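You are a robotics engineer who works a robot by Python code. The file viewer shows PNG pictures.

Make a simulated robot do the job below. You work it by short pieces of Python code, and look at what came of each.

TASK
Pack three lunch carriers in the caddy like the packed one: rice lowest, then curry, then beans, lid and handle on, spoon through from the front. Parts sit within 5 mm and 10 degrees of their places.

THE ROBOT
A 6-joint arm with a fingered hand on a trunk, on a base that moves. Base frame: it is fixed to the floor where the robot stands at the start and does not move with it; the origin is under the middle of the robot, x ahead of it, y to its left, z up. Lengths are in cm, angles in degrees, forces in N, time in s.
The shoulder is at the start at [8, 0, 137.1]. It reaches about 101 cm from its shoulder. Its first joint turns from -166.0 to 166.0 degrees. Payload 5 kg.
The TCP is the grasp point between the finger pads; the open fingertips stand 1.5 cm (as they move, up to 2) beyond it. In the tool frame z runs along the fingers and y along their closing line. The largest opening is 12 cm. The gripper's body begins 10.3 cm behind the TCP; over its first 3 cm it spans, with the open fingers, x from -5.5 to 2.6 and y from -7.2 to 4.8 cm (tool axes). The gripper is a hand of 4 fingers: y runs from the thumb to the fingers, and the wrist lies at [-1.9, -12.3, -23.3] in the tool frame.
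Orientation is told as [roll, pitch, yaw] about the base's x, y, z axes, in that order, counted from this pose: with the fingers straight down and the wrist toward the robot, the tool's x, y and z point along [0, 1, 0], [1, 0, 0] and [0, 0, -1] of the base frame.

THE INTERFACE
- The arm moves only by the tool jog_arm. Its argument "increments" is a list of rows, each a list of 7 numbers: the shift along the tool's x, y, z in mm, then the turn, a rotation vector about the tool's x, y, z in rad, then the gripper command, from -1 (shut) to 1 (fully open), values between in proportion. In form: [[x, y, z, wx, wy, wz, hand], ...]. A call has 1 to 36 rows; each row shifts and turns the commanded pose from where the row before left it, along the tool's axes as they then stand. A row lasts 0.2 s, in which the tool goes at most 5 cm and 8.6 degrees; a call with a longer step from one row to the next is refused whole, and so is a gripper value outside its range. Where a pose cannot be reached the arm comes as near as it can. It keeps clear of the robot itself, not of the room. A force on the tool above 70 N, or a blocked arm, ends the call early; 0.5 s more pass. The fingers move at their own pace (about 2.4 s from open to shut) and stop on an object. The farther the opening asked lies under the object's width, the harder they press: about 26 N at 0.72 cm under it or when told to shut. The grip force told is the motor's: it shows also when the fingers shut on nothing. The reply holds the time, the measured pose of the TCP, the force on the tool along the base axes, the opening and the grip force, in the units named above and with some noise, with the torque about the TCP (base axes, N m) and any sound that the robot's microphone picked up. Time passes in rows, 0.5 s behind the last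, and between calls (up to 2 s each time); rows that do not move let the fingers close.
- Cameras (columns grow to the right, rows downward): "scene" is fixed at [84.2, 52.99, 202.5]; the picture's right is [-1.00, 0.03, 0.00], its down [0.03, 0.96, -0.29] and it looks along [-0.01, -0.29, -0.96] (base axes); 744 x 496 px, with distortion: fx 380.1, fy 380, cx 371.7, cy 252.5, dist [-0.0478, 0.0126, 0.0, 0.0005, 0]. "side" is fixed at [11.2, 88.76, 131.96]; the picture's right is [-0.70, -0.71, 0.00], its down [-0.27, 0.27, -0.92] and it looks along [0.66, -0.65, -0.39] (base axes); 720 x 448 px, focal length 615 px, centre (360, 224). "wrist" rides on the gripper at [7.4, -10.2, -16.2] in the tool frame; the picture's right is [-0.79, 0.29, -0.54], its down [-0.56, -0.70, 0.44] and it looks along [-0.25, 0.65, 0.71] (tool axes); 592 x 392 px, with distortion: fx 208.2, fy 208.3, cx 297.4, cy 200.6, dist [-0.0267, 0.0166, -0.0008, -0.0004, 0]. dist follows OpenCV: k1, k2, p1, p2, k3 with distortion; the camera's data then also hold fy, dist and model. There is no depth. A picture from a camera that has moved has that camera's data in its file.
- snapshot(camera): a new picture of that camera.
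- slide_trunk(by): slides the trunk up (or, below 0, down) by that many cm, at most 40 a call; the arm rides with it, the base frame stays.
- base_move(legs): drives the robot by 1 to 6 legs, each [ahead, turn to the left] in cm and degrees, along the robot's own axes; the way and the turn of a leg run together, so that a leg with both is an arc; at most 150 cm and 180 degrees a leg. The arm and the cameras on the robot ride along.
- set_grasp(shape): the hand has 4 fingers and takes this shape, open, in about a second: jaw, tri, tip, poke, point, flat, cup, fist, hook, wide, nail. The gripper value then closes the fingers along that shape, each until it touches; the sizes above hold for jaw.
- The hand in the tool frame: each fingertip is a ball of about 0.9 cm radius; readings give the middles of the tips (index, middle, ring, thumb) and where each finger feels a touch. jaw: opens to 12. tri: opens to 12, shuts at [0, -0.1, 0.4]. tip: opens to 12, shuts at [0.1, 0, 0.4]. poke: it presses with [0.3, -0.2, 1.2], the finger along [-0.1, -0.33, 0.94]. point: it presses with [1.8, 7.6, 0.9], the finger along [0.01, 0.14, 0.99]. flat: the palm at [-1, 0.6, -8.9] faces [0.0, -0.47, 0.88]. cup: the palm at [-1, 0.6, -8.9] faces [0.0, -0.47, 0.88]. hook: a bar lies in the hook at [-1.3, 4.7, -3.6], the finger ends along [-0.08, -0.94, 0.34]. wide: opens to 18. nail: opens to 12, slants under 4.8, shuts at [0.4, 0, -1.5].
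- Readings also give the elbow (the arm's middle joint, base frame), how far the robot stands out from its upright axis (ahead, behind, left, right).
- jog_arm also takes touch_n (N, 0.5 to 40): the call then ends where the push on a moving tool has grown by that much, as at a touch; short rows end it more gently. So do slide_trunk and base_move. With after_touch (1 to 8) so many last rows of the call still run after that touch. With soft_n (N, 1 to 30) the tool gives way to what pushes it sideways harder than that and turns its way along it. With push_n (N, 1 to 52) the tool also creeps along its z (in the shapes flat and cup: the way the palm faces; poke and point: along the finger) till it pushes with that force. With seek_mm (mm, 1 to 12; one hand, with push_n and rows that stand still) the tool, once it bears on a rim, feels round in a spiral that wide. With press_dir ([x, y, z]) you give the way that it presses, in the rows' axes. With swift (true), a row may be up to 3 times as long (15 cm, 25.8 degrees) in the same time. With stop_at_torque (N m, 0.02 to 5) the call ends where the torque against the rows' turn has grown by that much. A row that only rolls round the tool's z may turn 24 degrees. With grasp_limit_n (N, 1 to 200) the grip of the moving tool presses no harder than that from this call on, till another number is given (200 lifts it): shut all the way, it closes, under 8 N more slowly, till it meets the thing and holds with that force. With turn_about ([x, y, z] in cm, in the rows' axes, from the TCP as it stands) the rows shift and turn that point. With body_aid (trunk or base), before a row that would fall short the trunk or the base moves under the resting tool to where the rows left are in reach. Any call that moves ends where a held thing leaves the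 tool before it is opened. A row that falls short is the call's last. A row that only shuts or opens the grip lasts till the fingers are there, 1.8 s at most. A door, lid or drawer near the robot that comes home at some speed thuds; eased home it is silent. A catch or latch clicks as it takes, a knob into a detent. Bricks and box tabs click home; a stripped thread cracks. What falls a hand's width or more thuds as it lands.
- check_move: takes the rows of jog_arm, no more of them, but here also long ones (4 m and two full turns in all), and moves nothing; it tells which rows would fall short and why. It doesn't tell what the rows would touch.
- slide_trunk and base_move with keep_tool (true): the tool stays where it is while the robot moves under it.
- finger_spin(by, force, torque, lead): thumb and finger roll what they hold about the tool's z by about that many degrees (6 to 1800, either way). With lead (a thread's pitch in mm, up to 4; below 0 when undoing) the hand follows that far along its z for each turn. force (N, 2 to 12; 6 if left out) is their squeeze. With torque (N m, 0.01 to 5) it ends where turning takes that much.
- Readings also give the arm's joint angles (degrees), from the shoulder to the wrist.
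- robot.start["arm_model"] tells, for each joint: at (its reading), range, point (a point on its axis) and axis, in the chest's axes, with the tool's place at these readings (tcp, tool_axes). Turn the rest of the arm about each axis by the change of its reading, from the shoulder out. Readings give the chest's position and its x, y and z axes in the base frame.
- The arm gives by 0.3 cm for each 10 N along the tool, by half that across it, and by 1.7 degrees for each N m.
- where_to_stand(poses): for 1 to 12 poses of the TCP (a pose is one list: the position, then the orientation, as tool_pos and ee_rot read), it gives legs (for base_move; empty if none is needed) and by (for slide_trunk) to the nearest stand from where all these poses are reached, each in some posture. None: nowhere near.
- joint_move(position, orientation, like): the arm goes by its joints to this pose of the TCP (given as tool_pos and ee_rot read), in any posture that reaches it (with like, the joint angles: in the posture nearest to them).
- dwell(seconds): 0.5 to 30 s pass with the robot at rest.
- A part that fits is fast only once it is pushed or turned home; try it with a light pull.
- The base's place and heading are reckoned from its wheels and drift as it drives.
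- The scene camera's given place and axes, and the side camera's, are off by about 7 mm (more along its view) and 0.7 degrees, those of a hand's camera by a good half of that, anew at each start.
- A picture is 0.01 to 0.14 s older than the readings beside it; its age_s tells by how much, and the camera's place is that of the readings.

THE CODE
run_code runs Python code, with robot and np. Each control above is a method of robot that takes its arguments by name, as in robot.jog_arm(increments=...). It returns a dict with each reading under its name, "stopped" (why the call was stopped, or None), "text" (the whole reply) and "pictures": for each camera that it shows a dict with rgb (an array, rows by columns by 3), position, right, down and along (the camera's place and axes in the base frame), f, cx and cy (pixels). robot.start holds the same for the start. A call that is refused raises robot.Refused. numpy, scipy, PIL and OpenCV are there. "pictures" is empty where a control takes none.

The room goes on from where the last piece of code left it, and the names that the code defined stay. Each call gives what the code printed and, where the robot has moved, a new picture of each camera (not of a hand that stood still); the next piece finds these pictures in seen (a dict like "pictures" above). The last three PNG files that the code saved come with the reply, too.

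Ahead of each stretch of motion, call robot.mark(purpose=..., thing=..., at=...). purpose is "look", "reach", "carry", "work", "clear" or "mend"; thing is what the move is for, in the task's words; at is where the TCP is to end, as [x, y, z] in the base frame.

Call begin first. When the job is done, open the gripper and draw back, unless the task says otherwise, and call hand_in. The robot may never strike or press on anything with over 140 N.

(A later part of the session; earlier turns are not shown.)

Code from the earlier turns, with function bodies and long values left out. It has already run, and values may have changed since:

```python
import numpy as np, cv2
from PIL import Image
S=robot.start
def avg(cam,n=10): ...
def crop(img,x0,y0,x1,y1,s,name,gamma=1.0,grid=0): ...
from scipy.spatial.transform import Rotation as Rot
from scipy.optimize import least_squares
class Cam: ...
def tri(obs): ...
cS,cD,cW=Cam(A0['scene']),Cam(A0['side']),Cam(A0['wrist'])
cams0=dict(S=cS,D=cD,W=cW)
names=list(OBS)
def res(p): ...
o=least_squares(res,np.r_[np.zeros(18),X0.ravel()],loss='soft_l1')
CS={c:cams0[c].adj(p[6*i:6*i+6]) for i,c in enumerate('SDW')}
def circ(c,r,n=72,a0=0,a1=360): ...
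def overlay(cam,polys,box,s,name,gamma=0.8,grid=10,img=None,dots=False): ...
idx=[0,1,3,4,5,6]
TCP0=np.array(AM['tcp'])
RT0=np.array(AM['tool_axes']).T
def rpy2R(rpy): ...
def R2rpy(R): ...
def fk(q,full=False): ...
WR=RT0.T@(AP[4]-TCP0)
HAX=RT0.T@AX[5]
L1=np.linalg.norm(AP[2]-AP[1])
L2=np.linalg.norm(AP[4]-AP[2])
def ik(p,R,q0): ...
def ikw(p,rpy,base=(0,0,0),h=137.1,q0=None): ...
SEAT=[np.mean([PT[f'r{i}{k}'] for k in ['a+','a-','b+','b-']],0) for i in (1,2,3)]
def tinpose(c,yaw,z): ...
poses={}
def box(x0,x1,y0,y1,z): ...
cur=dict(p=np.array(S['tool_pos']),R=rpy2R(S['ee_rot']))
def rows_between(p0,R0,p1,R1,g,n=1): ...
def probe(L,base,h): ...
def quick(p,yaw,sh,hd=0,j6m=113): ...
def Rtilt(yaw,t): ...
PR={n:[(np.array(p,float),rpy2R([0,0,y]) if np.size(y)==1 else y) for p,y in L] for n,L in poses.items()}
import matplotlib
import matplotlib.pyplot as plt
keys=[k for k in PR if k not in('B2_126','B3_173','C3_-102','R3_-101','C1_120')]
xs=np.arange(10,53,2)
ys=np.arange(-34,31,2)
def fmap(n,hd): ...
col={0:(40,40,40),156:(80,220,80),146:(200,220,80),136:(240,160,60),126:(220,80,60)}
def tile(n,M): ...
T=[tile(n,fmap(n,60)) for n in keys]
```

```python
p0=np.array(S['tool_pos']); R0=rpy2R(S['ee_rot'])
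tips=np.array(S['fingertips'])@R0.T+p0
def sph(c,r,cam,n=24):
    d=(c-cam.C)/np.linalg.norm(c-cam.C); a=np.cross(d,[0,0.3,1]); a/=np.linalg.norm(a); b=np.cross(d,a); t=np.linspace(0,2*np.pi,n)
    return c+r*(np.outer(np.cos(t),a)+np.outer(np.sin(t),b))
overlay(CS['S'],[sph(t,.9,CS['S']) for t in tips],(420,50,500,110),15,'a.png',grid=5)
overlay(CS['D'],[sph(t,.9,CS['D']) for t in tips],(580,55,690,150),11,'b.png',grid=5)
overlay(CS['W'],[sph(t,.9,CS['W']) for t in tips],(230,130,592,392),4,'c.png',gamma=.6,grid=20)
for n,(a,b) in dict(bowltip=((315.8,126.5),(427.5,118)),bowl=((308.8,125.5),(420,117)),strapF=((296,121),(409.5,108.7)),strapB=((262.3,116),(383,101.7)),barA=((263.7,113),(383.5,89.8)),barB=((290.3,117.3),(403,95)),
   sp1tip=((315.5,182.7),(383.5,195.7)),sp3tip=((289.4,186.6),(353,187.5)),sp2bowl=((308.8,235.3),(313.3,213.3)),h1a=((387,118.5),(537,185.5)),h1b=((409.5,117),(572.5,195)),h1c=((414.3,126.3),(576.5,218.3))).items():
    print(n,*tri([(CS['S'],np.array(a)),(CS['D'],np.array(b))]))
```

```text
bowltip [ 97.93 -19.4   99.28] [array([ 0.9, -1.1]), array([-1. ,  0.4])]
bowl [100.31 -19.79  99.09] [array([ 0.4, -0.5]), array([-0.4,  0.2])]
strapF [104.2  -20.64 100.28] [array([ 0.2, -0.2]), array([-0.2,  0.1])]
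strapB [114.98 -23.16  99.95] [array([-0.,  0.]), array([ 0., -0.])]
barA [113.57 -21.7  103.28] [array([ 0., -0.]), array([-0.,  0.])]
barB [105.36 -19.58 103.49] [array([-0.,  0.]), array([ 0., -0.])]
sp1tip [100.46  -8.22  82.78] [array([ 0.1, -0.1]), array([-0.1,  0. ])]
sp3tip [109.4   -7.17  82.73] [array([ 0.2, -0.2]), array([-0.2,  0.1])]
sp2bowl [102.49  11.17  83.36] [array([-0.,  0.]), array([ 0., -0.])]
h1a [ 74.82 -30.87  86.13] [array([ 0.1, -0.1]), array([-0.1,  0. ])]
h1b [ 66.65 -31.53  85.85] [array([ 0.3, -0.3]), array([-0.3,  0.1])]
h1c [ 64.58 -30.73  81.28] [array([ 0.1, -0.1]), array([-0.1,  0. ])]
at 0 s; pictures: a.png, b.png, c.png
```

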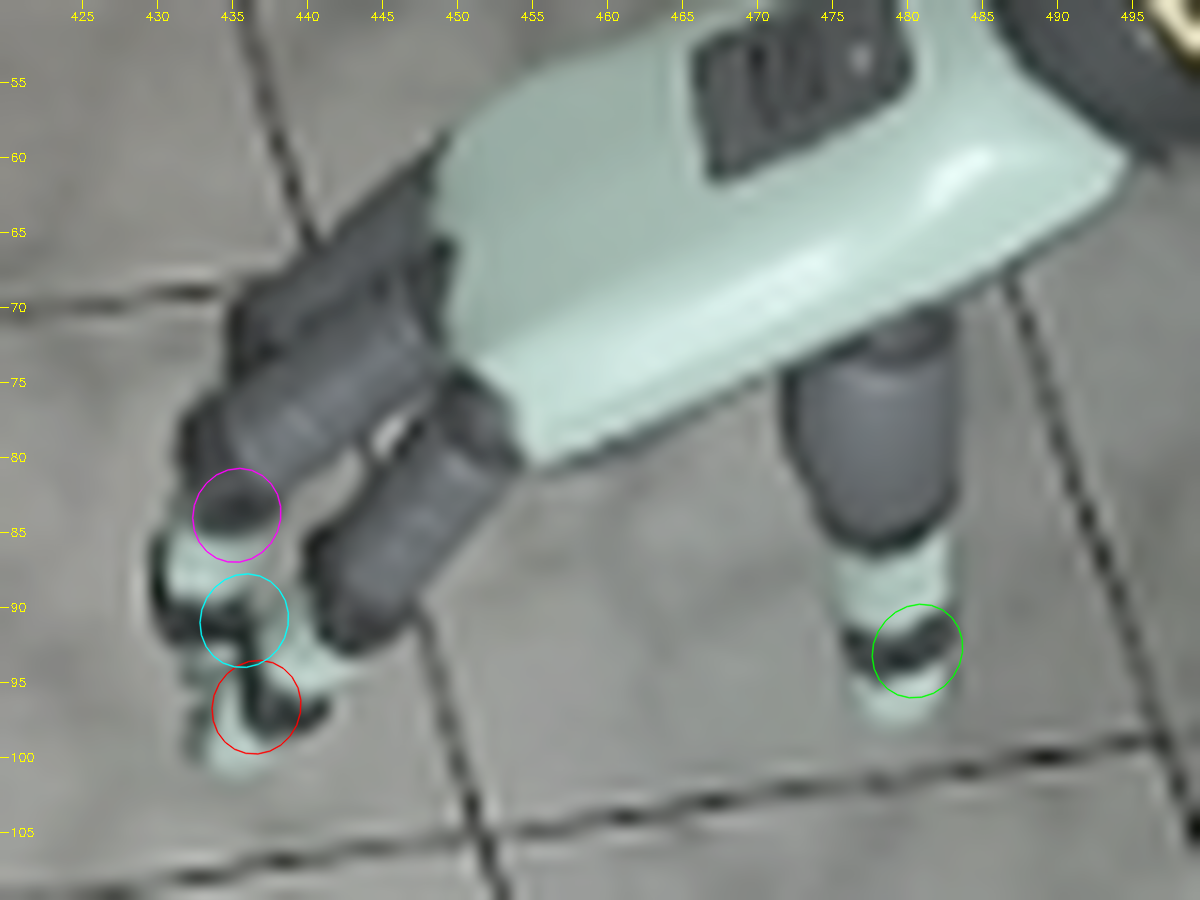

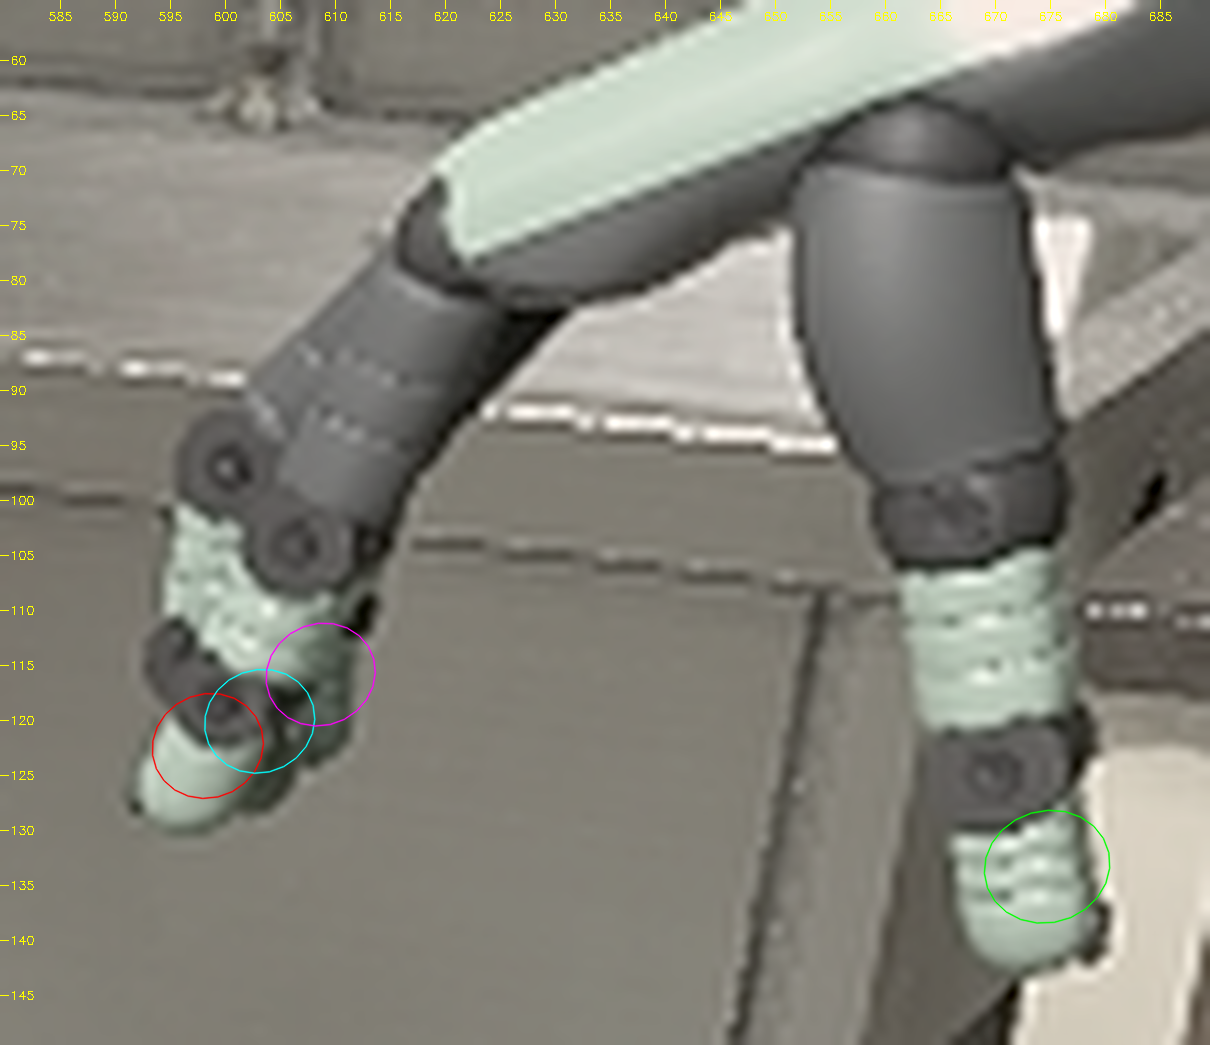

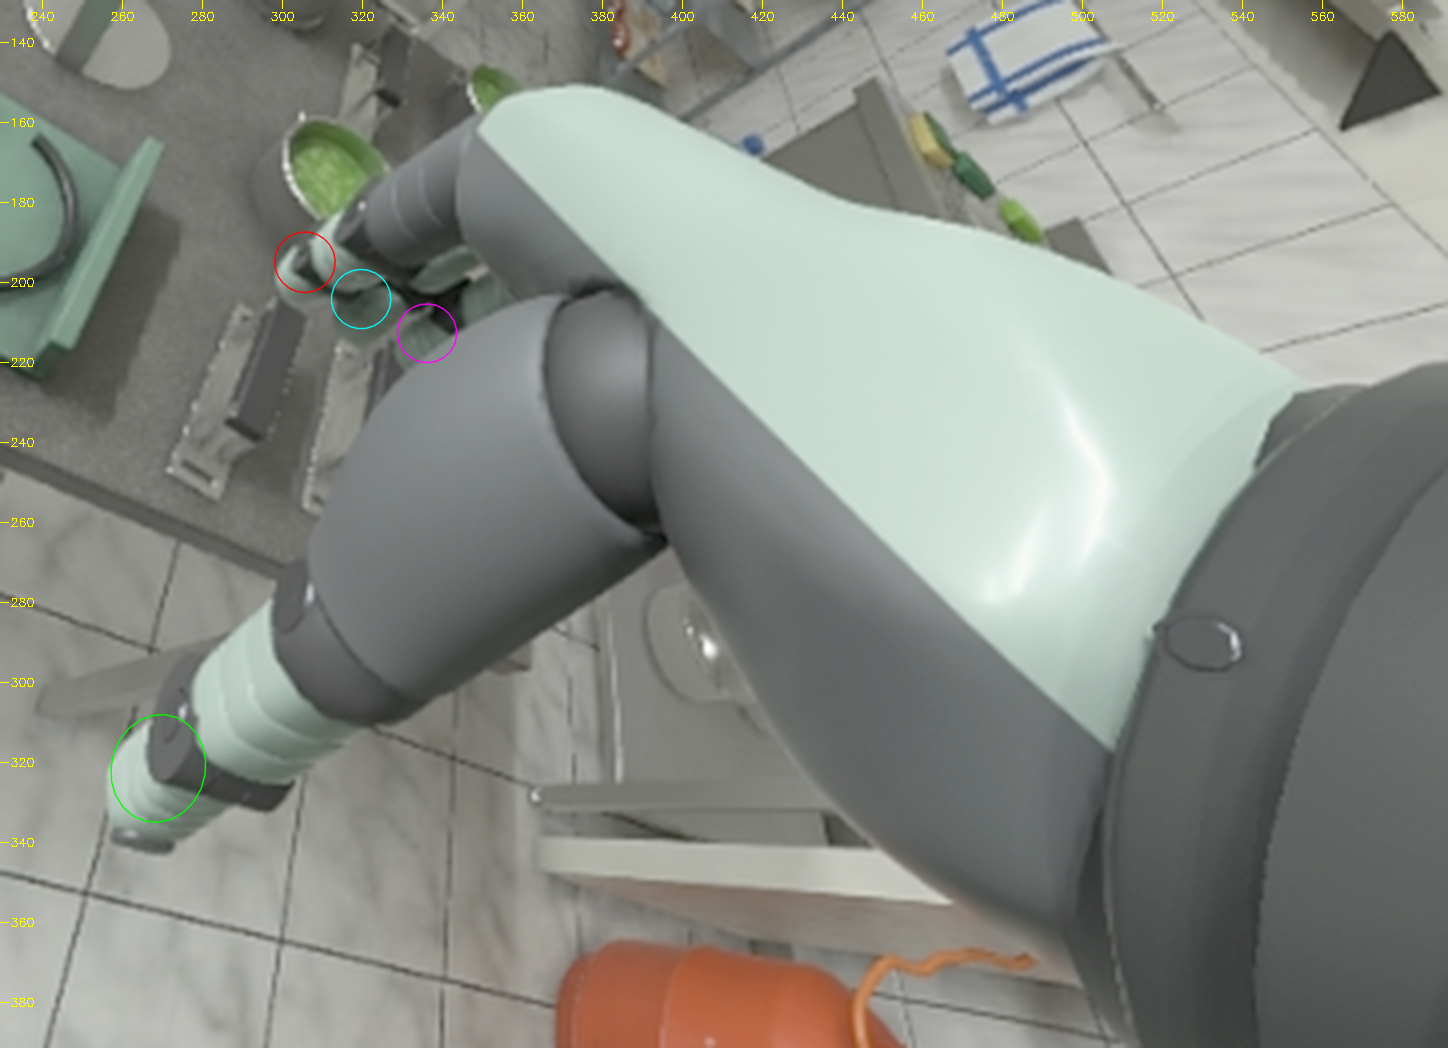

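```python
for i in range(3):
    p=robot.snapshot(camera='wrist')['pictures']['wrist']; print(p['position'],np.round(p['along'],4).tolist())
ANCH=[(tips[0],dict(S=(435.2,98.3),D=(596.5,125.2),W=(304.5,198.7))),(tips[1],dict(D=(601.5,123.7),W=(319.5,208))),(tips[2],dict(D=(606.5,119.5),W=(335.5,216.5))),(tips[3],dict(S=(479,94.8),D=(672.5,137.3),W=(267.5,328)))]
res0=res
def res1(p):
    cs={c:cams0[c].adj(p[6*i:6*i+6]) for i,c in enumerate('SDW')}
    r=list(res0(p))
    for X,ob in ANCH:
        for c,uv in ob.items(): r+=list((cs[c].proj(X)-uv)/(1.0 if c=='W' else 0.6))
    return np.array(r)
o1=least_squares(res1,o.x,loss='soft_l1'); p=o1.x; print(o1.cost)
for i in range(3): print(p[6*i:6*i+3],np.degrees(p[6*i+3:6*i+6]))
CS={c:cams0[c].adj(p[6*i:6*i+6]) for i,c in enumerate('SDW')}
PT=dict(zip(names,p[18:].reshape(-1,3)))
for X,ob in ANCH: print([(c,np.round(CS[c].proj(X)-uv,1).tolist()) for c,uv in ob.items()])
for n in names[10:]: print(n,PT[n])
J={'iDIP':dict(S=(438.5,96.3),D=(601,117.5),W=(309,196)),'iPIP':dict(S=(443,89),D=(608.7,103),W=(324,189.5)),'iMCP':dict(S=(451,77.5),D=(620,76)),
'mDIP':dict(S=(433,90.5),D=(597.5,114.5)),'mPIP':dict(S=(435,81.5),D=(602,96.3)),
'tIP':dict(S=(479.3,92.5),D=(671.5,124.3),W=(282,313)),'tMCP':dict(S=(478,82),D=(667.5,100.5),W=(314,290)),'tCMC':dict(S=(478.5,71),D=(662,70),W=(385,232)),'cam':dict(S=(517,72),D=(706,38))}
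for n,ob in J.items():
    X,e=tri([(CS[c],np.array(uv)) for c,uv in ob.items()]); print(n,R0.T@(X-p0),e)
```

```text
[ 43.58 -18.27 120.62] [0.652, -0.2521, -0.7151]
[ 43.58 -18.27 120.62] [0.652, -0.2521, -0.7151]
[ 43.58 -18.27 120.62] [0.652, -0.2521, -0.7151]
43.28600407167442
[-0.48  0.46 -2.08] [-0.16  0.27 -0.47]
[-0.04 -0.26  0.51] [ 0.11  0.37 -0.3 ]
[ 0.23 -0.03  0.71] [ 0.28 -0.07  0.11]
[('S', [-0.1, -0.5]), ('D', [0.3, 0.8]), ('W', [0.2, -0.1])]
[('D', [-0.0, 0.0]), ('W', [-1.0, -0.4])]
[('D', [0.5, -0.1]), ('W', [-0.7, -0.5])]
[('S', [0.2, -0.7]), ('D', [0.6, -0.1]), ('W', [0.4, -4.3])]
r3b+ [74.23 15.12 83.9 ]
r3b- [63.29 14.07 83.88]
w1+ [ 79.15 -20.7   87.02]
w1- [ 64.53 -22.21  86.84]
w2+ [75.55 21.64 86.94]
w2- [60.71 20.51 87.01]
dot [63.61 -2.2  83.47]
f1+ [ 94.93 -12.95 101.34]
f1- [ 84.45 -12.95 101.29]
f2+ [ 95.14   0.9  101.28]
f2- [ 84.44   0.61 101.36]
f3+ [ 92.79  13.57 101.23]
f3- [ 82.37  12.56 101.3 ]
t-- [ 65.81 -57.93  81.64]
t++ [105.07  57.61  81.65]
k1 [ 95.99 -46.42  84.3 ]
k2 [ 84.48 -48.63  83.99]
k3 [ 72.11 -50.28  84.2 ]
d1 [ 89.63 -13.15  82.38]
d2 [89.83  0.65 82.36]
d3 [87.53 13.22 82.35]
iDIP [ 1.08  6.05 -1.12] [array([ 0.2, -1.3]), array([0.3, 1. ]), array([-0.1, -0.6])]
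iPIP [ 0.97  5.12 -3.99] [array([ 0.4, -1. ]), array([0.2, 1. ]), array([ 0. , -0.5])]
iMCP [ 1.68  3.73 -9.3 ] [array([ 0.9, -0.8]), array([-0.7,  0.4])]
mDIP [-0.48  7.61 -1.36] [array([ 0.2, -0.2]), array([-0.1,  0.1])]
mPIP [-0.86  7.47 -4.8 ] [array([ 0.3, -0.3]), array([-0.3,  0.1])]
tIP [ 0.25 -6.24 -1.94] [array([-0.1, -2.6]), array([-0. ,  0.5]), array([-0.5, -0.2])]
tMCP [ 0.52 -5.16 -5.84] [array([ 1.2, -0.5]), array([1.4, 1.5]), array([ 0.3, -0.8])]
tCMC [  0.82  -3.19 -11.22] [array([-0.9, -2.3]), array([ 0.7, -0.6]), array([-0.6, -0.1])]
cam [  7.85 -11.   -17.56] [array([ 0.5, -0.4]), array([-0.3,  0.2])]
at 0 s; pictures: none, as the robot has not moved
```

```python
# nominal hand-camera mount, from the start readings
_ch=np.array(S['chest position']); _t=TCP0+_ch
_U,_,_V=np.linalg.svd(RT0); RT0=_U@_V
CAM_T=np.array([7.4,-10.2,-16.2]); CAM_R=cW.R@RT0   # rows: right,down,along in tool axes
print(RT0.T@(cW.C-_t),CAM_R)
ST=dict(p=np.array(S['tool_pos']),R=rpy2R(S['ee_rot']),g=1.0,r=S)
LOG=[]
def upd(r,show=True):
    ST['r']=r; ST['pm']=np.array(r['tool_pos']); ST['Rm']=rpy2R(r['ee_rot'])
    w=Cam(robot.snapshot(camera='wrist')['pictures']['wrist'])
    ST['R']=w.R.T@CAM_R; ST['p']=w.C-ST['R']@CAM_T
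    LOG.append(r['text'])
    if show:
        print('t',r['time'],'stop',r['stopped'],'p',r['tool_pos'],'camp',ST['p'],'rpy',R2rpy(ST['R']),'F',r['ft_force'],'M',r['moment'],'w',r['gripper_width'],'gf',r['gripper_force'],'q',r['joint angles'],'h',r['chest position'][2])
        known=('time','tool_pos','ee_rot','ft_force','moment','gripper_width','gripper_force','shape','fingertips','joint angles','elbow','trunk travel','robot x','stands out','chest')
        ex=[l for l in r['text'].split('\n') if not l.startswith(known)]
        if ex: print('   ',' | '.join(ex))
    return r
def plan(wps,v=3.5,w=6.0,blend=3.0,vend=None,acc=1.2):
    """wps: list of (p,R or yaw,g); rows from the present pose, corners rounded, eased in and out"""
    P=[ST['p'].copy()];Rs=[ST['R'].copy()];G=[ST['g']]
    for p,R,g in wps:
        P.append(np.array(p,float)); Rs.append(Rs[-1] if R is None else (rpy2R([0,0,R]) if np.size(R)==1 else R)); G.append(G[-1] if g is None else g)
    D=[];k=v/np.radians(w)
    for i in range(len(P)-1):
        rv=Rot.from_matrix(Rs[i+1]@Rs[i].T).as_rotvec(); L=max(np.linalg.norm(P[i+1]-P[i]),k*np.linalg.norm(rv),1e-3); n=max(2,int(L/0.05))
        for j in range(n): D.append(np.r_[P[i]+(P[i+1]-P[i])*j/n,Rot.from_matrix(Rot.from_rotvec(rv*j/n).as_matrix()@Rs[i]@Rs[0].T).as_quat(),G[i]+(G[i+1]-G[i])*j/n])
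    D.append(np.r_[P[-1],Rot.from_matrix(Rs[-1]@Rs[0].T).as_quat(),G[-1]]); D=np.array(D)
    for i in range(1,len(D)):
        if D[i,3:7]@D[i-1,3:7]<0: D[i,3:7]*=-1
    N=len(D); m=int(blend/0.05)
    if len(P)>2 and m>0:
        cs=np.vstack([np.zeros(8),np.cumsum(D,0)]); i=np.arange(N); hw=np.minimum(np.minimum(i,N-1-i),m)
        D=(cs[i+hw+1]-cs[i-hw])/(2*hw+1)[:,None]
    Q=Rot.from_quat(D[:,3:7]); ds=np.maximum(np.linalg.norm(np.diff(D[:,:3],axis=0),axis=1),k*(Q[1:]*Q[:-1].inv()).magnitude())+1e-9
    s=np.r_[0,np.cumsum(ds)]; sm=(s[1:]+s[:-1])/2
    vel=np.minimum(v,np.minimum(np.sqrt(2*acc*sm),np.sqrt(2*acc*0.7*(s[-1]-sm))))
    t=np.r_[0,np.cumsum(ds/vel)]; n=max(1,int(np.ceil(t[-1]))); ts=np.linspace(0,t[-1],n+1)[1:]
    E=np.stack([np.interp(ts,t,D[:,c]) for c in range(8)],1)
    rows=[];pp,Rp=P[0],Rs[0];tr=[]
    for e in E:
        Rn=Rot.from_quat(e[3:7]).as_matrix()@Rs[0]
        rows.append([float(x) for x in np.r_[Rp.T@(e[:3]-pp)*10,Rot.from_matrix(Rp.T@Rn).as_rotvec(),np.clip(e[7],-1,1)]]); pp,Rp=e[:3],Rn; tr.append((pp,Rn))
    return rows,tr
def chk(rows):
    t=robot.check_move(increments=rows[:36])['text']; return t.split('\n')[0]
def go(wps,v=3.5,w=6.0,blend=3.0,acc=1.2,hold=0,force=False,**kw):
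    rows,tr=plan(wps,v,w,blend,acc=acc); rows+=[[0,0,0,0,0,0,rows[-1][6]]]*hold
    assert len(rows)<=36,len(rows)
    c=chk(rows)
    if not c.startswith('every row') and not force: raise RuntimeError(c)
    r=robot.jog_arm(increments=rows,**kw); ST['g']=rows[-1][6]; return upd(r)
def G(width): return float(np.clip(width/6-1,-1,1))
VIEWS={}
def look(name,n=6):
    V={c:Cam(avg(k,n if c=='W' else 3)[0]) for c,k in zip('SDW',['scene','side','wrist'])}
    V['p']=ST['p'].copy(); V['R']=ST['R'].copy(); V['r']=ST['r']; V['stand']=STAND[0]; VIEWS[name]=V; return V
STAND=[0]
upd(S); VIEWS['v0']=dict(S=cS,D=cD,W=cW,p=ST['p'].copy(),R=ST['R'].copy(),r=S,stand=0)
robot.mark(purpose='reach',thing='right carrier frame',at=[89.7,-12.3,100.6])
upd(robot.slide_trunk(by=9))
r=upd(robot.base_move(legs=[[14,0]])); STAND[0]=1; print(r['robot x, y, heading'])
look('v1')
go([([89.6,-12.3,107.5],0,1)])
look('v2')
```

```text
[  7.4  -10.11 -16.14] [[-0.79  0.29 -0.54]
 [-0.56 -0.7   0.44]
 [-0.25  0.65  0.72]]
t 0.0 stop None p [53.81, -25.87, 104.45] camp [ 53.78 -25.68 104.42] rpy [-0.02  0.01 -0.01] F [-0.1, -0.6, 0.5] M [-0.03, 0.03, 0.02] w 11.96 gf 0.0 q [39.6, 25.3, 0.0, 120.1, 24.7, -113.2, -23.2] h 137.13
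t 1.7 stop None p [53.8, -25.82, 113.34] camp [ 53.89 -25.84 113.33] rpy [-0.04 -0.07 -0.11] F [-0.7, 0.5, -0.2] M [-0.01, 0.01, 0.0] w 11.98 gf 0.1 q [39.7, 25.3, 0.0, 120.1, 24.7, -113.2, -23.2] h 145.91
t 3.5 stop None p [67.9, -25.73, 113.33] camp [ 68.1  -25.77 113.15] rpy [0.04 0.   0.06] F [0.3, 0.8, -0.3] M [0.01, 0.08, 0.0] w 11.98 gf 0.2 q [39.7, 25.4, 0.0, 120.1, 24.7, -113.2, -23.2] h 145.96
[13.95, -0.15, 0.2]
t 5.9 stop None p [89.15, -12.23, 107.49] camp [ 89.24 -12.19 107.48] rpy [0.07 0.17 0.06] F [0.1, 0.3, 0.0] M [-0.03, -0.02, -0.02] w 11.98 gf 0.0 q [14.6, 35.1, 0.0, 89.4, 8.7, -88.5, -12.0] h 145.96
    joints allow a turn about the tool's z of: [120.0, -90.0]
at 6 s; pictures: scene, wrist, side
```

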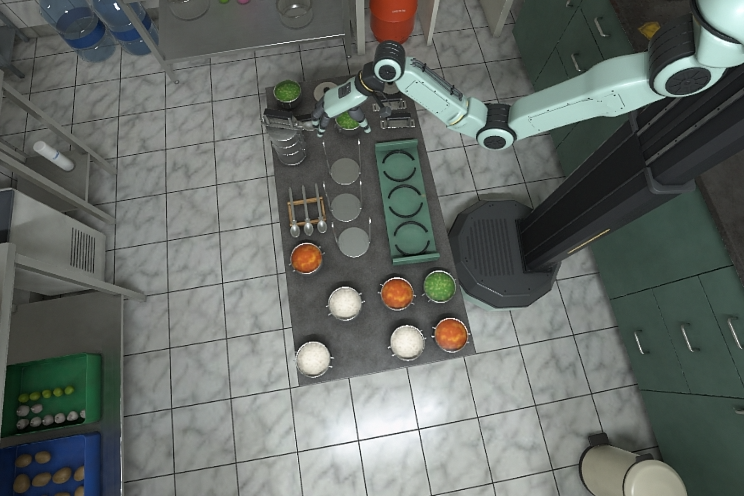

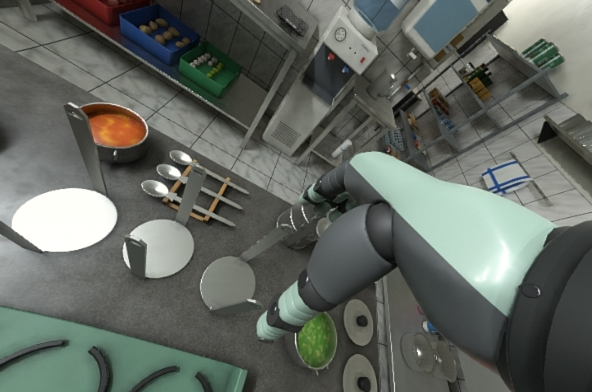

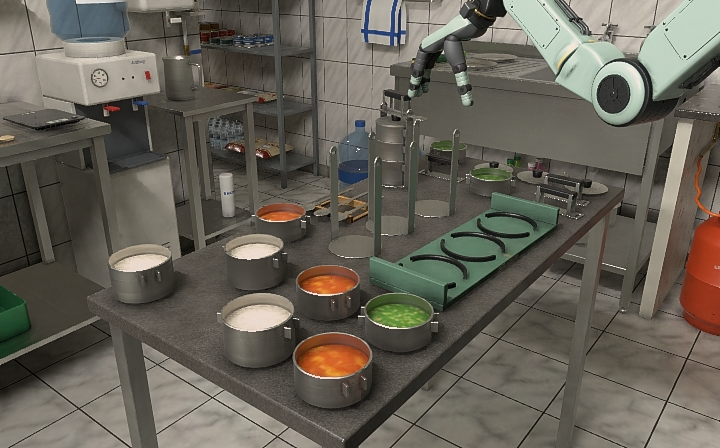

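```python
crop(VIEWS['v2']['W'].img,0,90,300,392,4,'a.png',0.8,10)
crop(VIEWS['v1']['W'].img,0,20,340,330,4,'b.png',0.8,10)
crop(VIEWS['v2']['D'].img,395,30,495,150,10,'c.png',0.8,5)
```

```text
at 6 s; pictures: a.png, b.png, c.png
```

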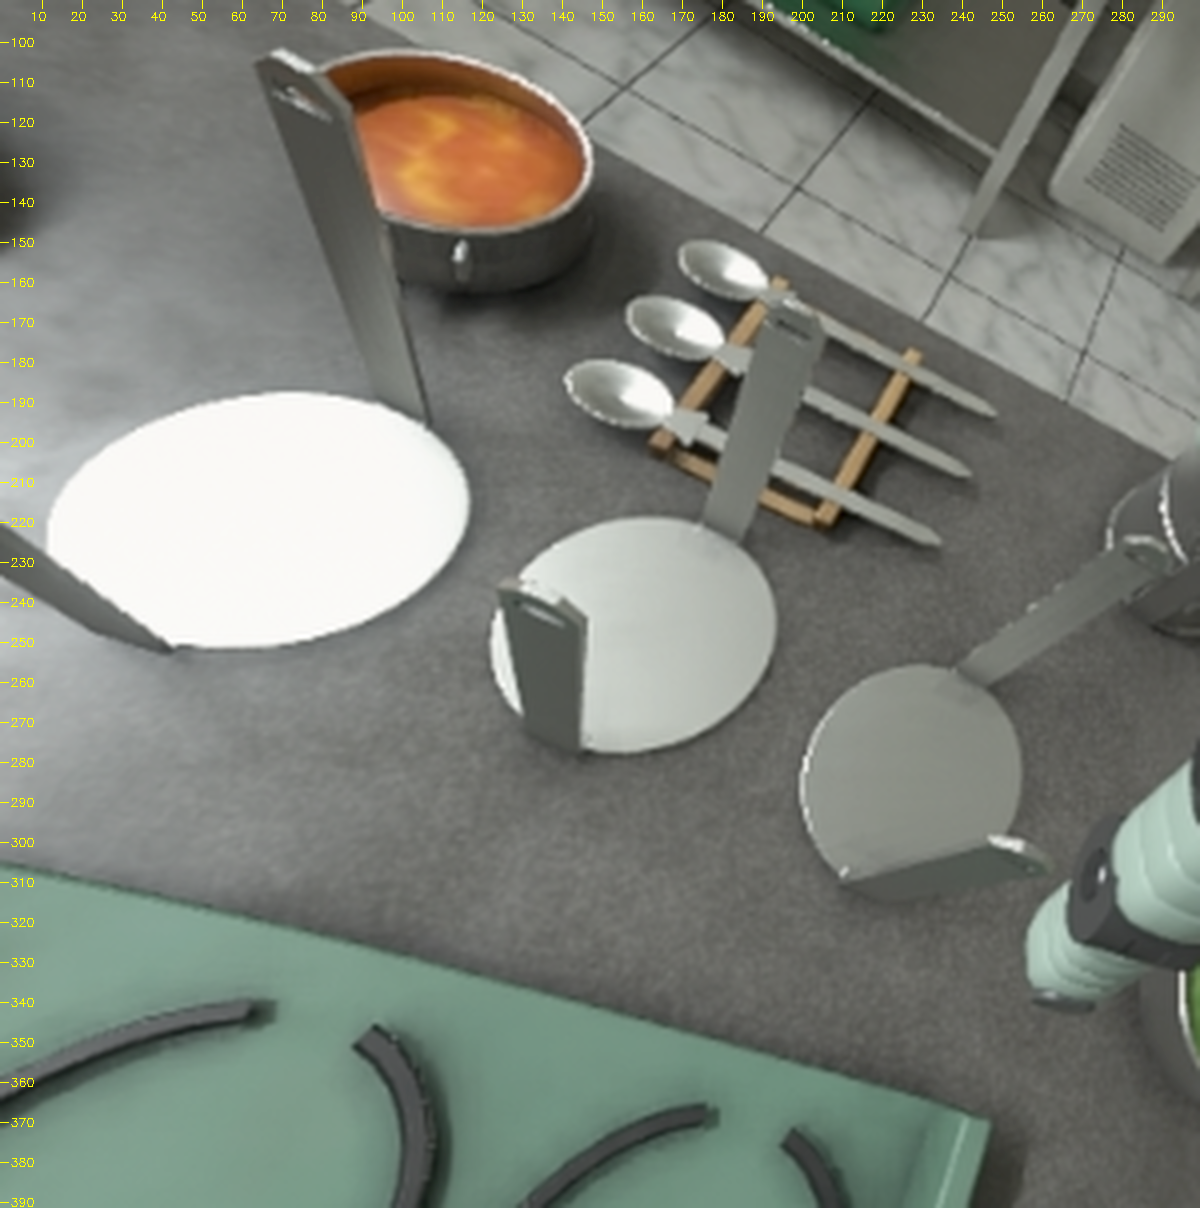

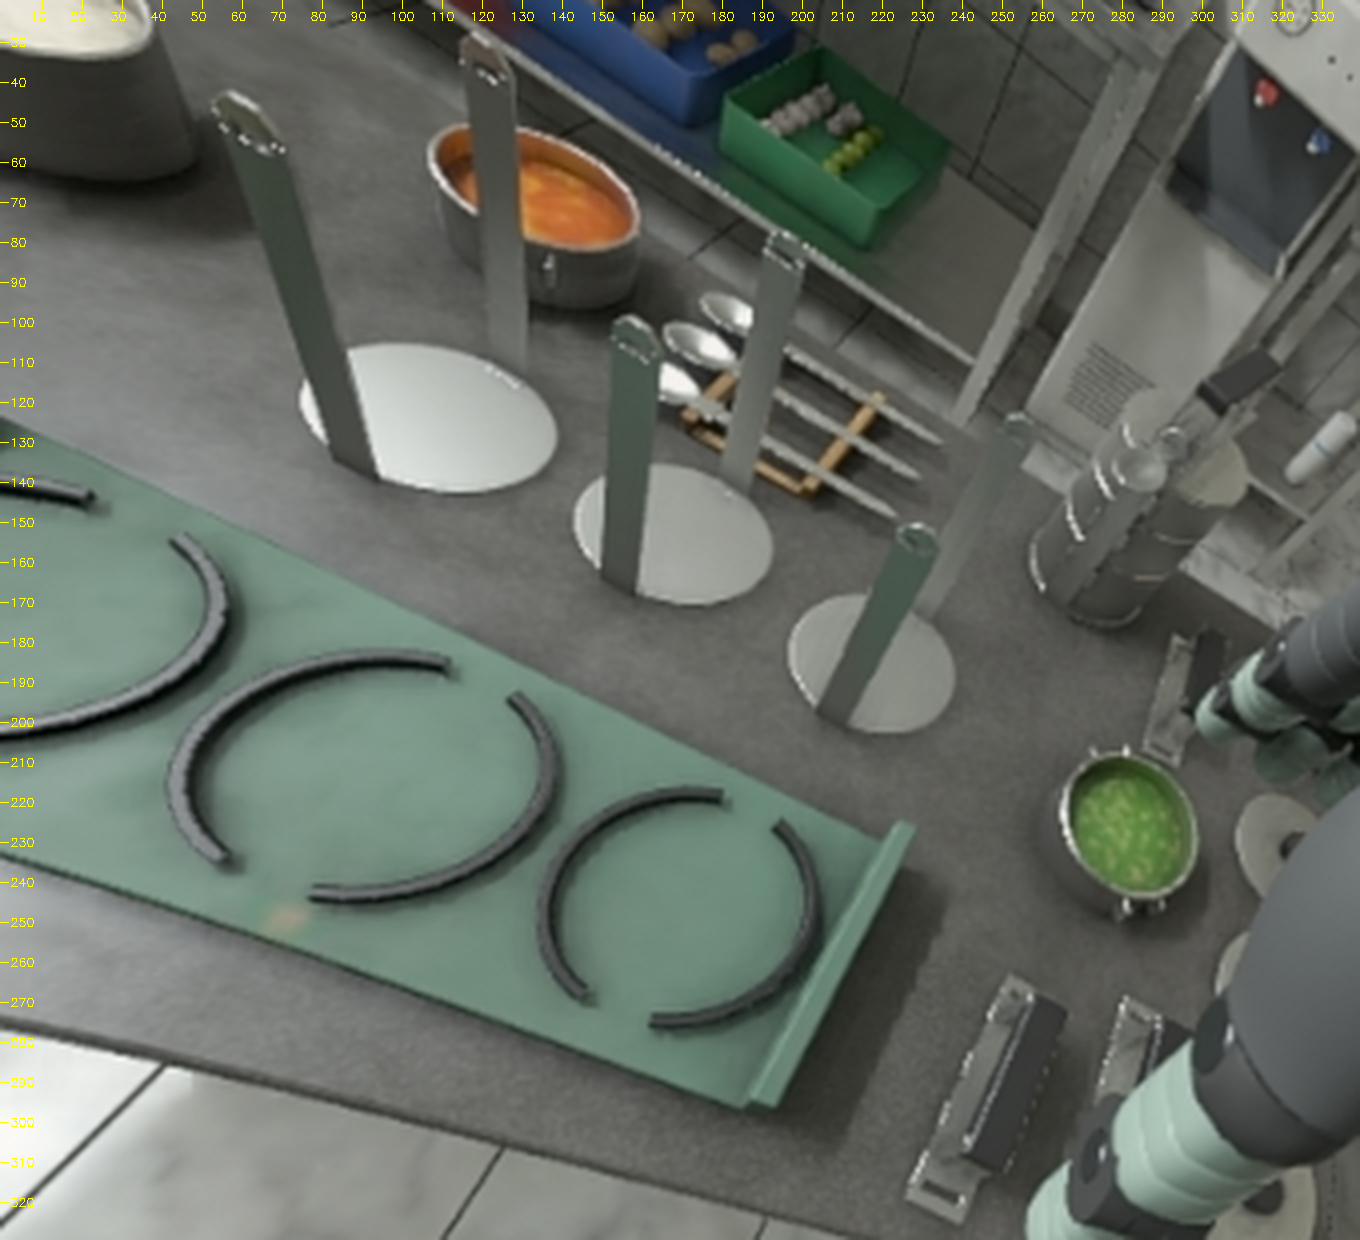

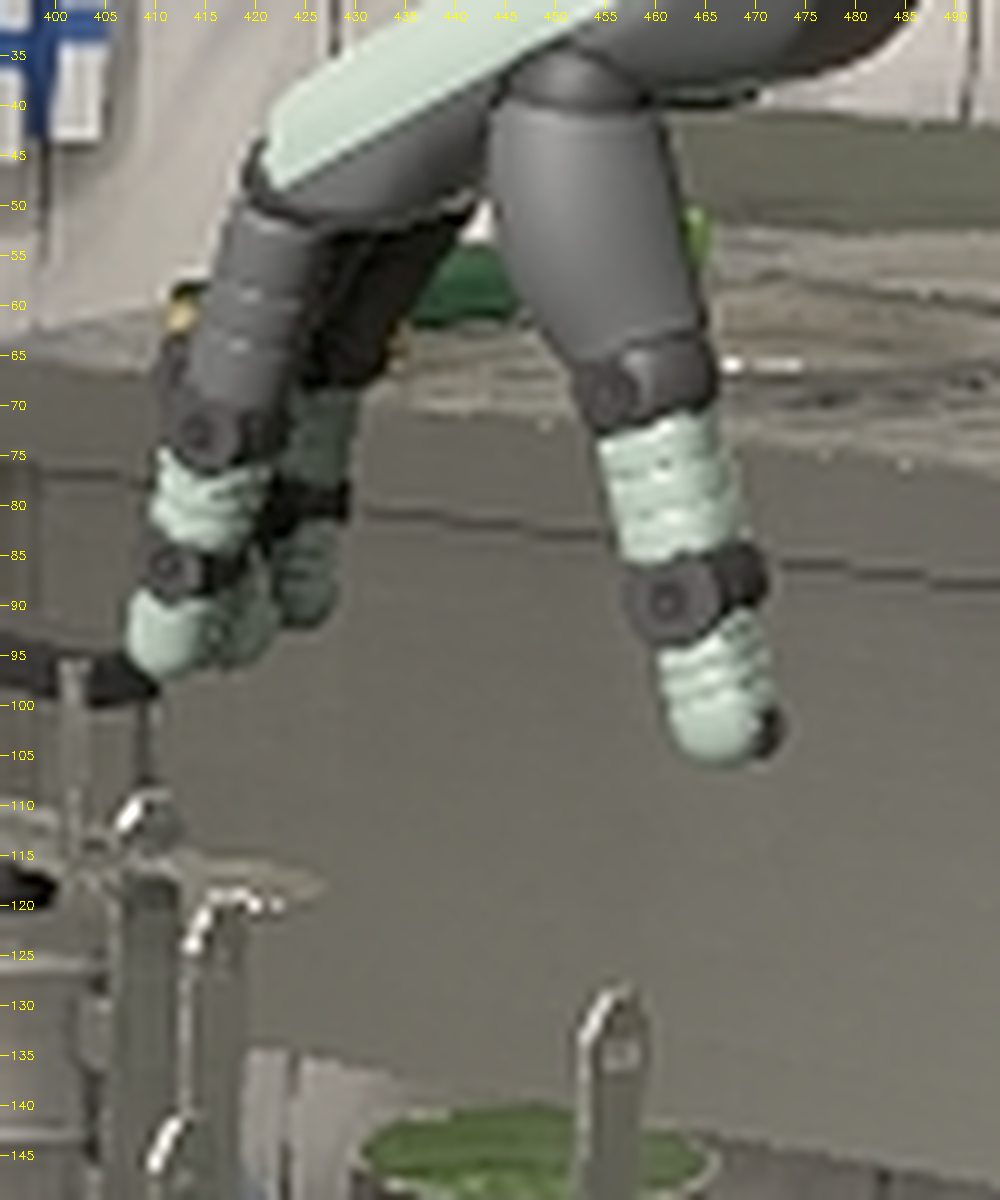

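```python
def mont(ims,name,ncol=None):
    ncol=ncol or len(ims); H=max(i.shape[0] for i in ims); W=max(i.shape[1] for i in ims)
    ims=[cv2.copyMakeBorder(i,0,H-i.shape[0]+4,0,W-i.shape[1]+4,cv2.BORDER_CONSTANT) for i in ims]
    while len(ims)%ncol: ims.append(ims[0]*0)
    Image.fromarray(np.vstack([np.hstack(ims[i:i+ncol]) for i in range(0,len(ims),ncol)])).save(name)
w2=VIEWS['v2']['W'].img; w1=VIEWS['v1']['W'].img
mont([crop(im,x-17,y-17,x+17,y+17,14,None,0.8,5) for im,x,y in [(w2,77,113),(w2,135,243),(w2,197,170),(w2,283,230),(w2,253,305),(w1,62,53)]],'a.png',3)
mont([crop(im,x-17,y-17,x+17,y+17,14,None,0.8,5) for im,x,y in [(w1,121,35),(w1,158,106),(w1,195,83),(w1,253,128),(w1,228,156),(w1,290,133)]],'b.png',3)
crop(w2,130,140,260,235,11,'c.png',0.8,10)
```

```text
at 6 s; pictures: a.png, b.png, c.png
```

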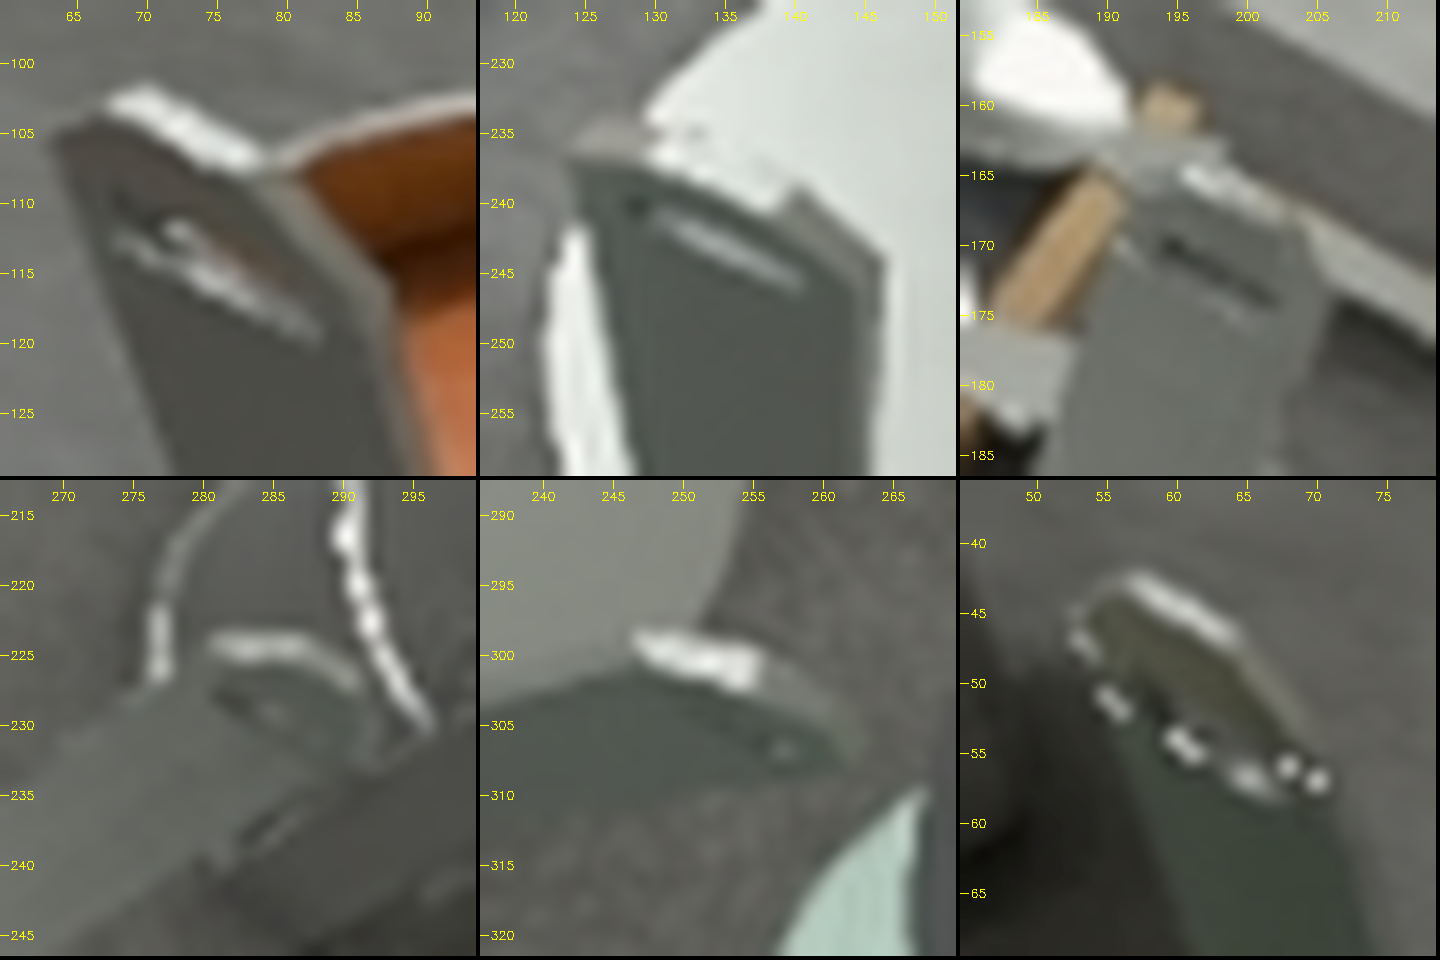

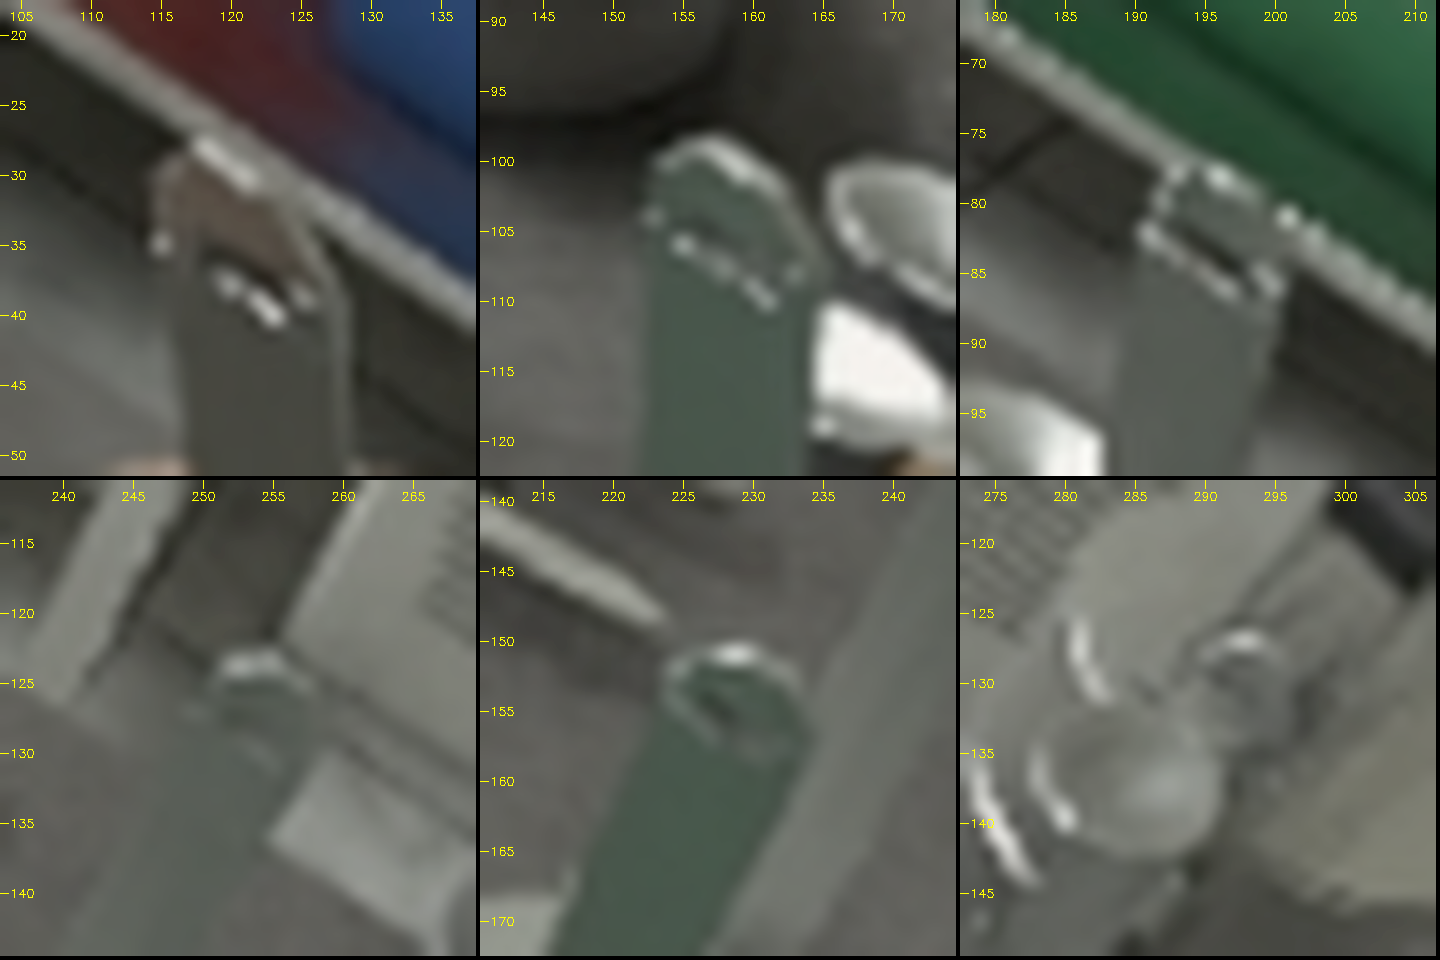

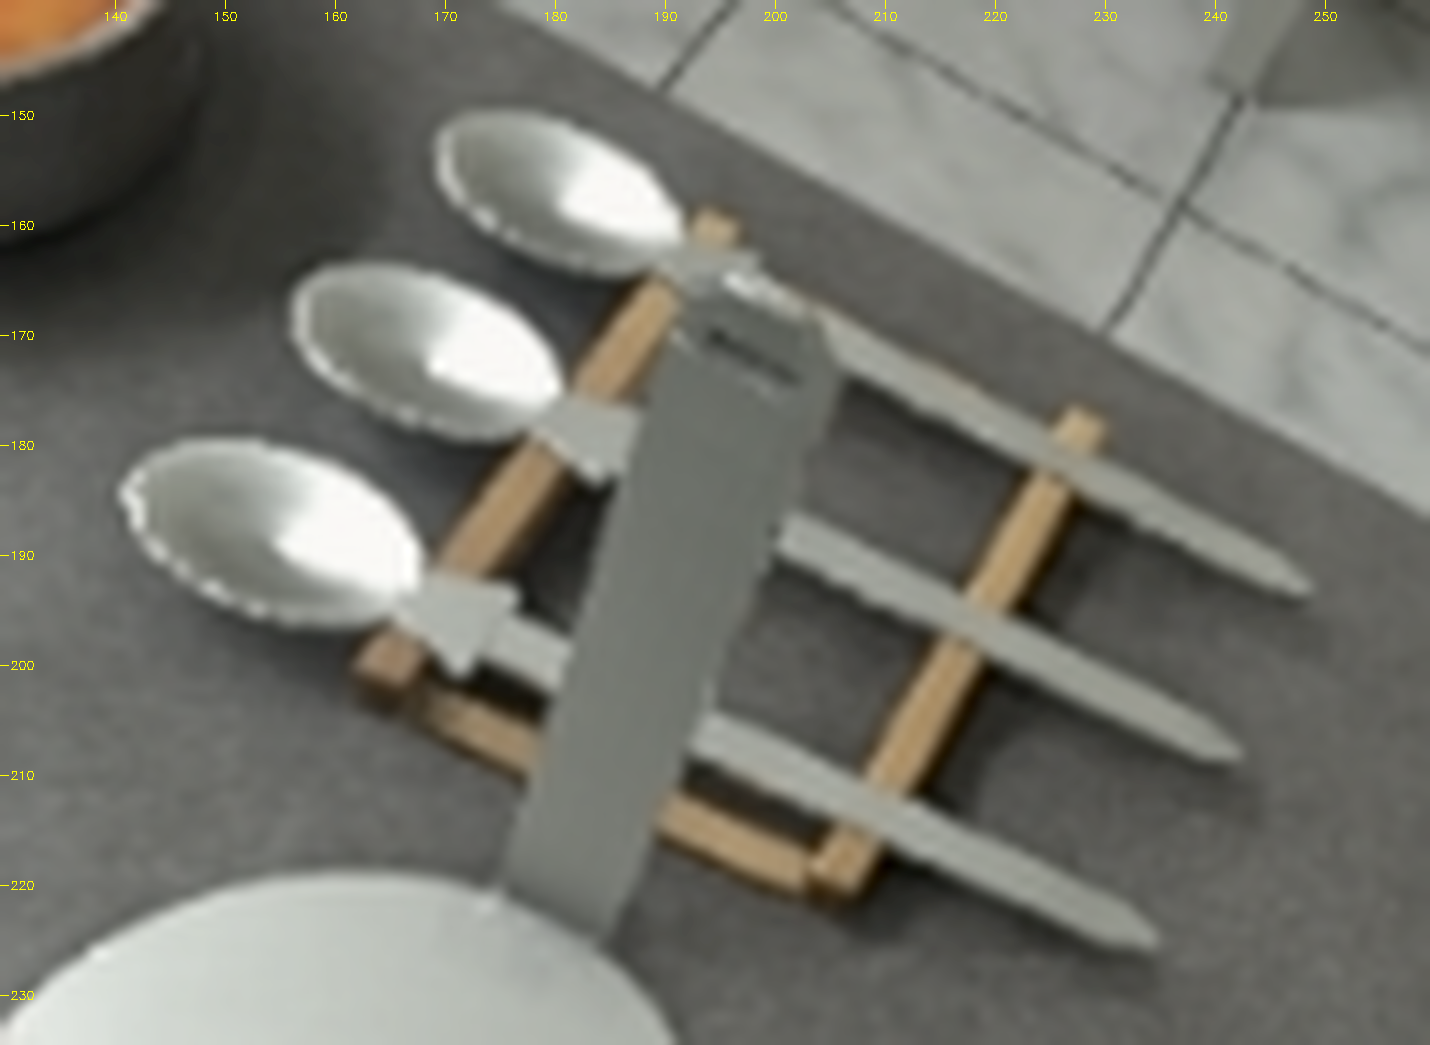

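```python
from scipy.sparse import lil_matrix
def Rz(d): c,s=np.cos(np.radians(d)),np.sin(np.radians(d)); return np.array([[c,-s,0],[s,c,0],[0,0,1.]])
# fused tool pose: TCP reading, camera reading and joint angles
def fused(r,w):
    Rw=w.R.T@CAM_R; pw=w.C-Rw@CAM_T
    q=np.array(r['joint angles'])[idx]; x,Rx=fk(q); CA=np.array(r['chest axes']).T
    pk=np.array(r['chest position'])+CA@x; Rk=CA@Rx
    return (pw,Rw),(np.array(r['tool_pos']),rpy2R(r['ee_rot'])),(pk,Rk)
for n,V in VIEWS.items():
    for p,R in fused(V['r'],V['W']): print(n,p,R2rpy(R))
    print(V['r']['fingertips'],V['r']['chest axes'])
mont([crop(VIEWS['v2']['S'].img,300,95,380,150,12,None,0.8,5),crop(VIEWS['v1']['S'].img,370,55,450,110,12,None,0.8,5)],'a.png',1)
crop(VIEWS['v1']['D'].img,505,20,625,125,10,'b.png',0.8,5)
```

```text
v0 [ 53.78 -25.68 104.42] [-0.02  0.01 -0.01]
v0 [ 53.81 -25.87 104.45] [0.  0.  0.1]
v0 [ 53.71 -25.63 104.46] [ 0.01 -0.01  0.02]
[[0.78, 6.83, 0.51], [-1.33, 6.89, 0.44], [-3.6, 6.9, -0.02], [0.02, -6.85, 0.22]] [[1.0, 0.0, -0.0001], [0.0, 1.0, 0.0001], [0.0001, -0.0001, 1.0]]
v1 [ 68.1  -25.77 113.15] [0.04 0.   0.06]
v1 [ 67.9  -25.73 113.33] [0.  0.1 0.2]
v1 [ 67.83 -25.73 113.29] [-0.06  0.01  0.02]
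[[0.78, 6.83, 0.51], [-1.33, 6.89, 0.44], [-3.6, 6.9, -0.02], [0.02, -6.85, 0.22]] [[1.0, 0.0017, -0.0018], [-0.0017, 1.0, 0.0001], [0.0018, -0.0001, 1.0]]
v2 [ 89.24 -12.19 107.48] [0.07 0.17 0.06]
v2 [ 89.15 -12.23 107.49] [0.1 0.2 0.2]
v2 [ 89.15 -12.17 107.63] [-0.02  0.09  0.09]
[[0.78, 6.83, 0.51], [-1.33, 6.89, 0.44], [-3.6, 6.9, -0.02], [0.02, -6.85, 0.22]] [[1.0, 0.0017, 0.0], [-0.0017, 1.0, 0.0], [0.0, 0.0, 1.0]]
at 6 s; pictures: a.png, b.png
```

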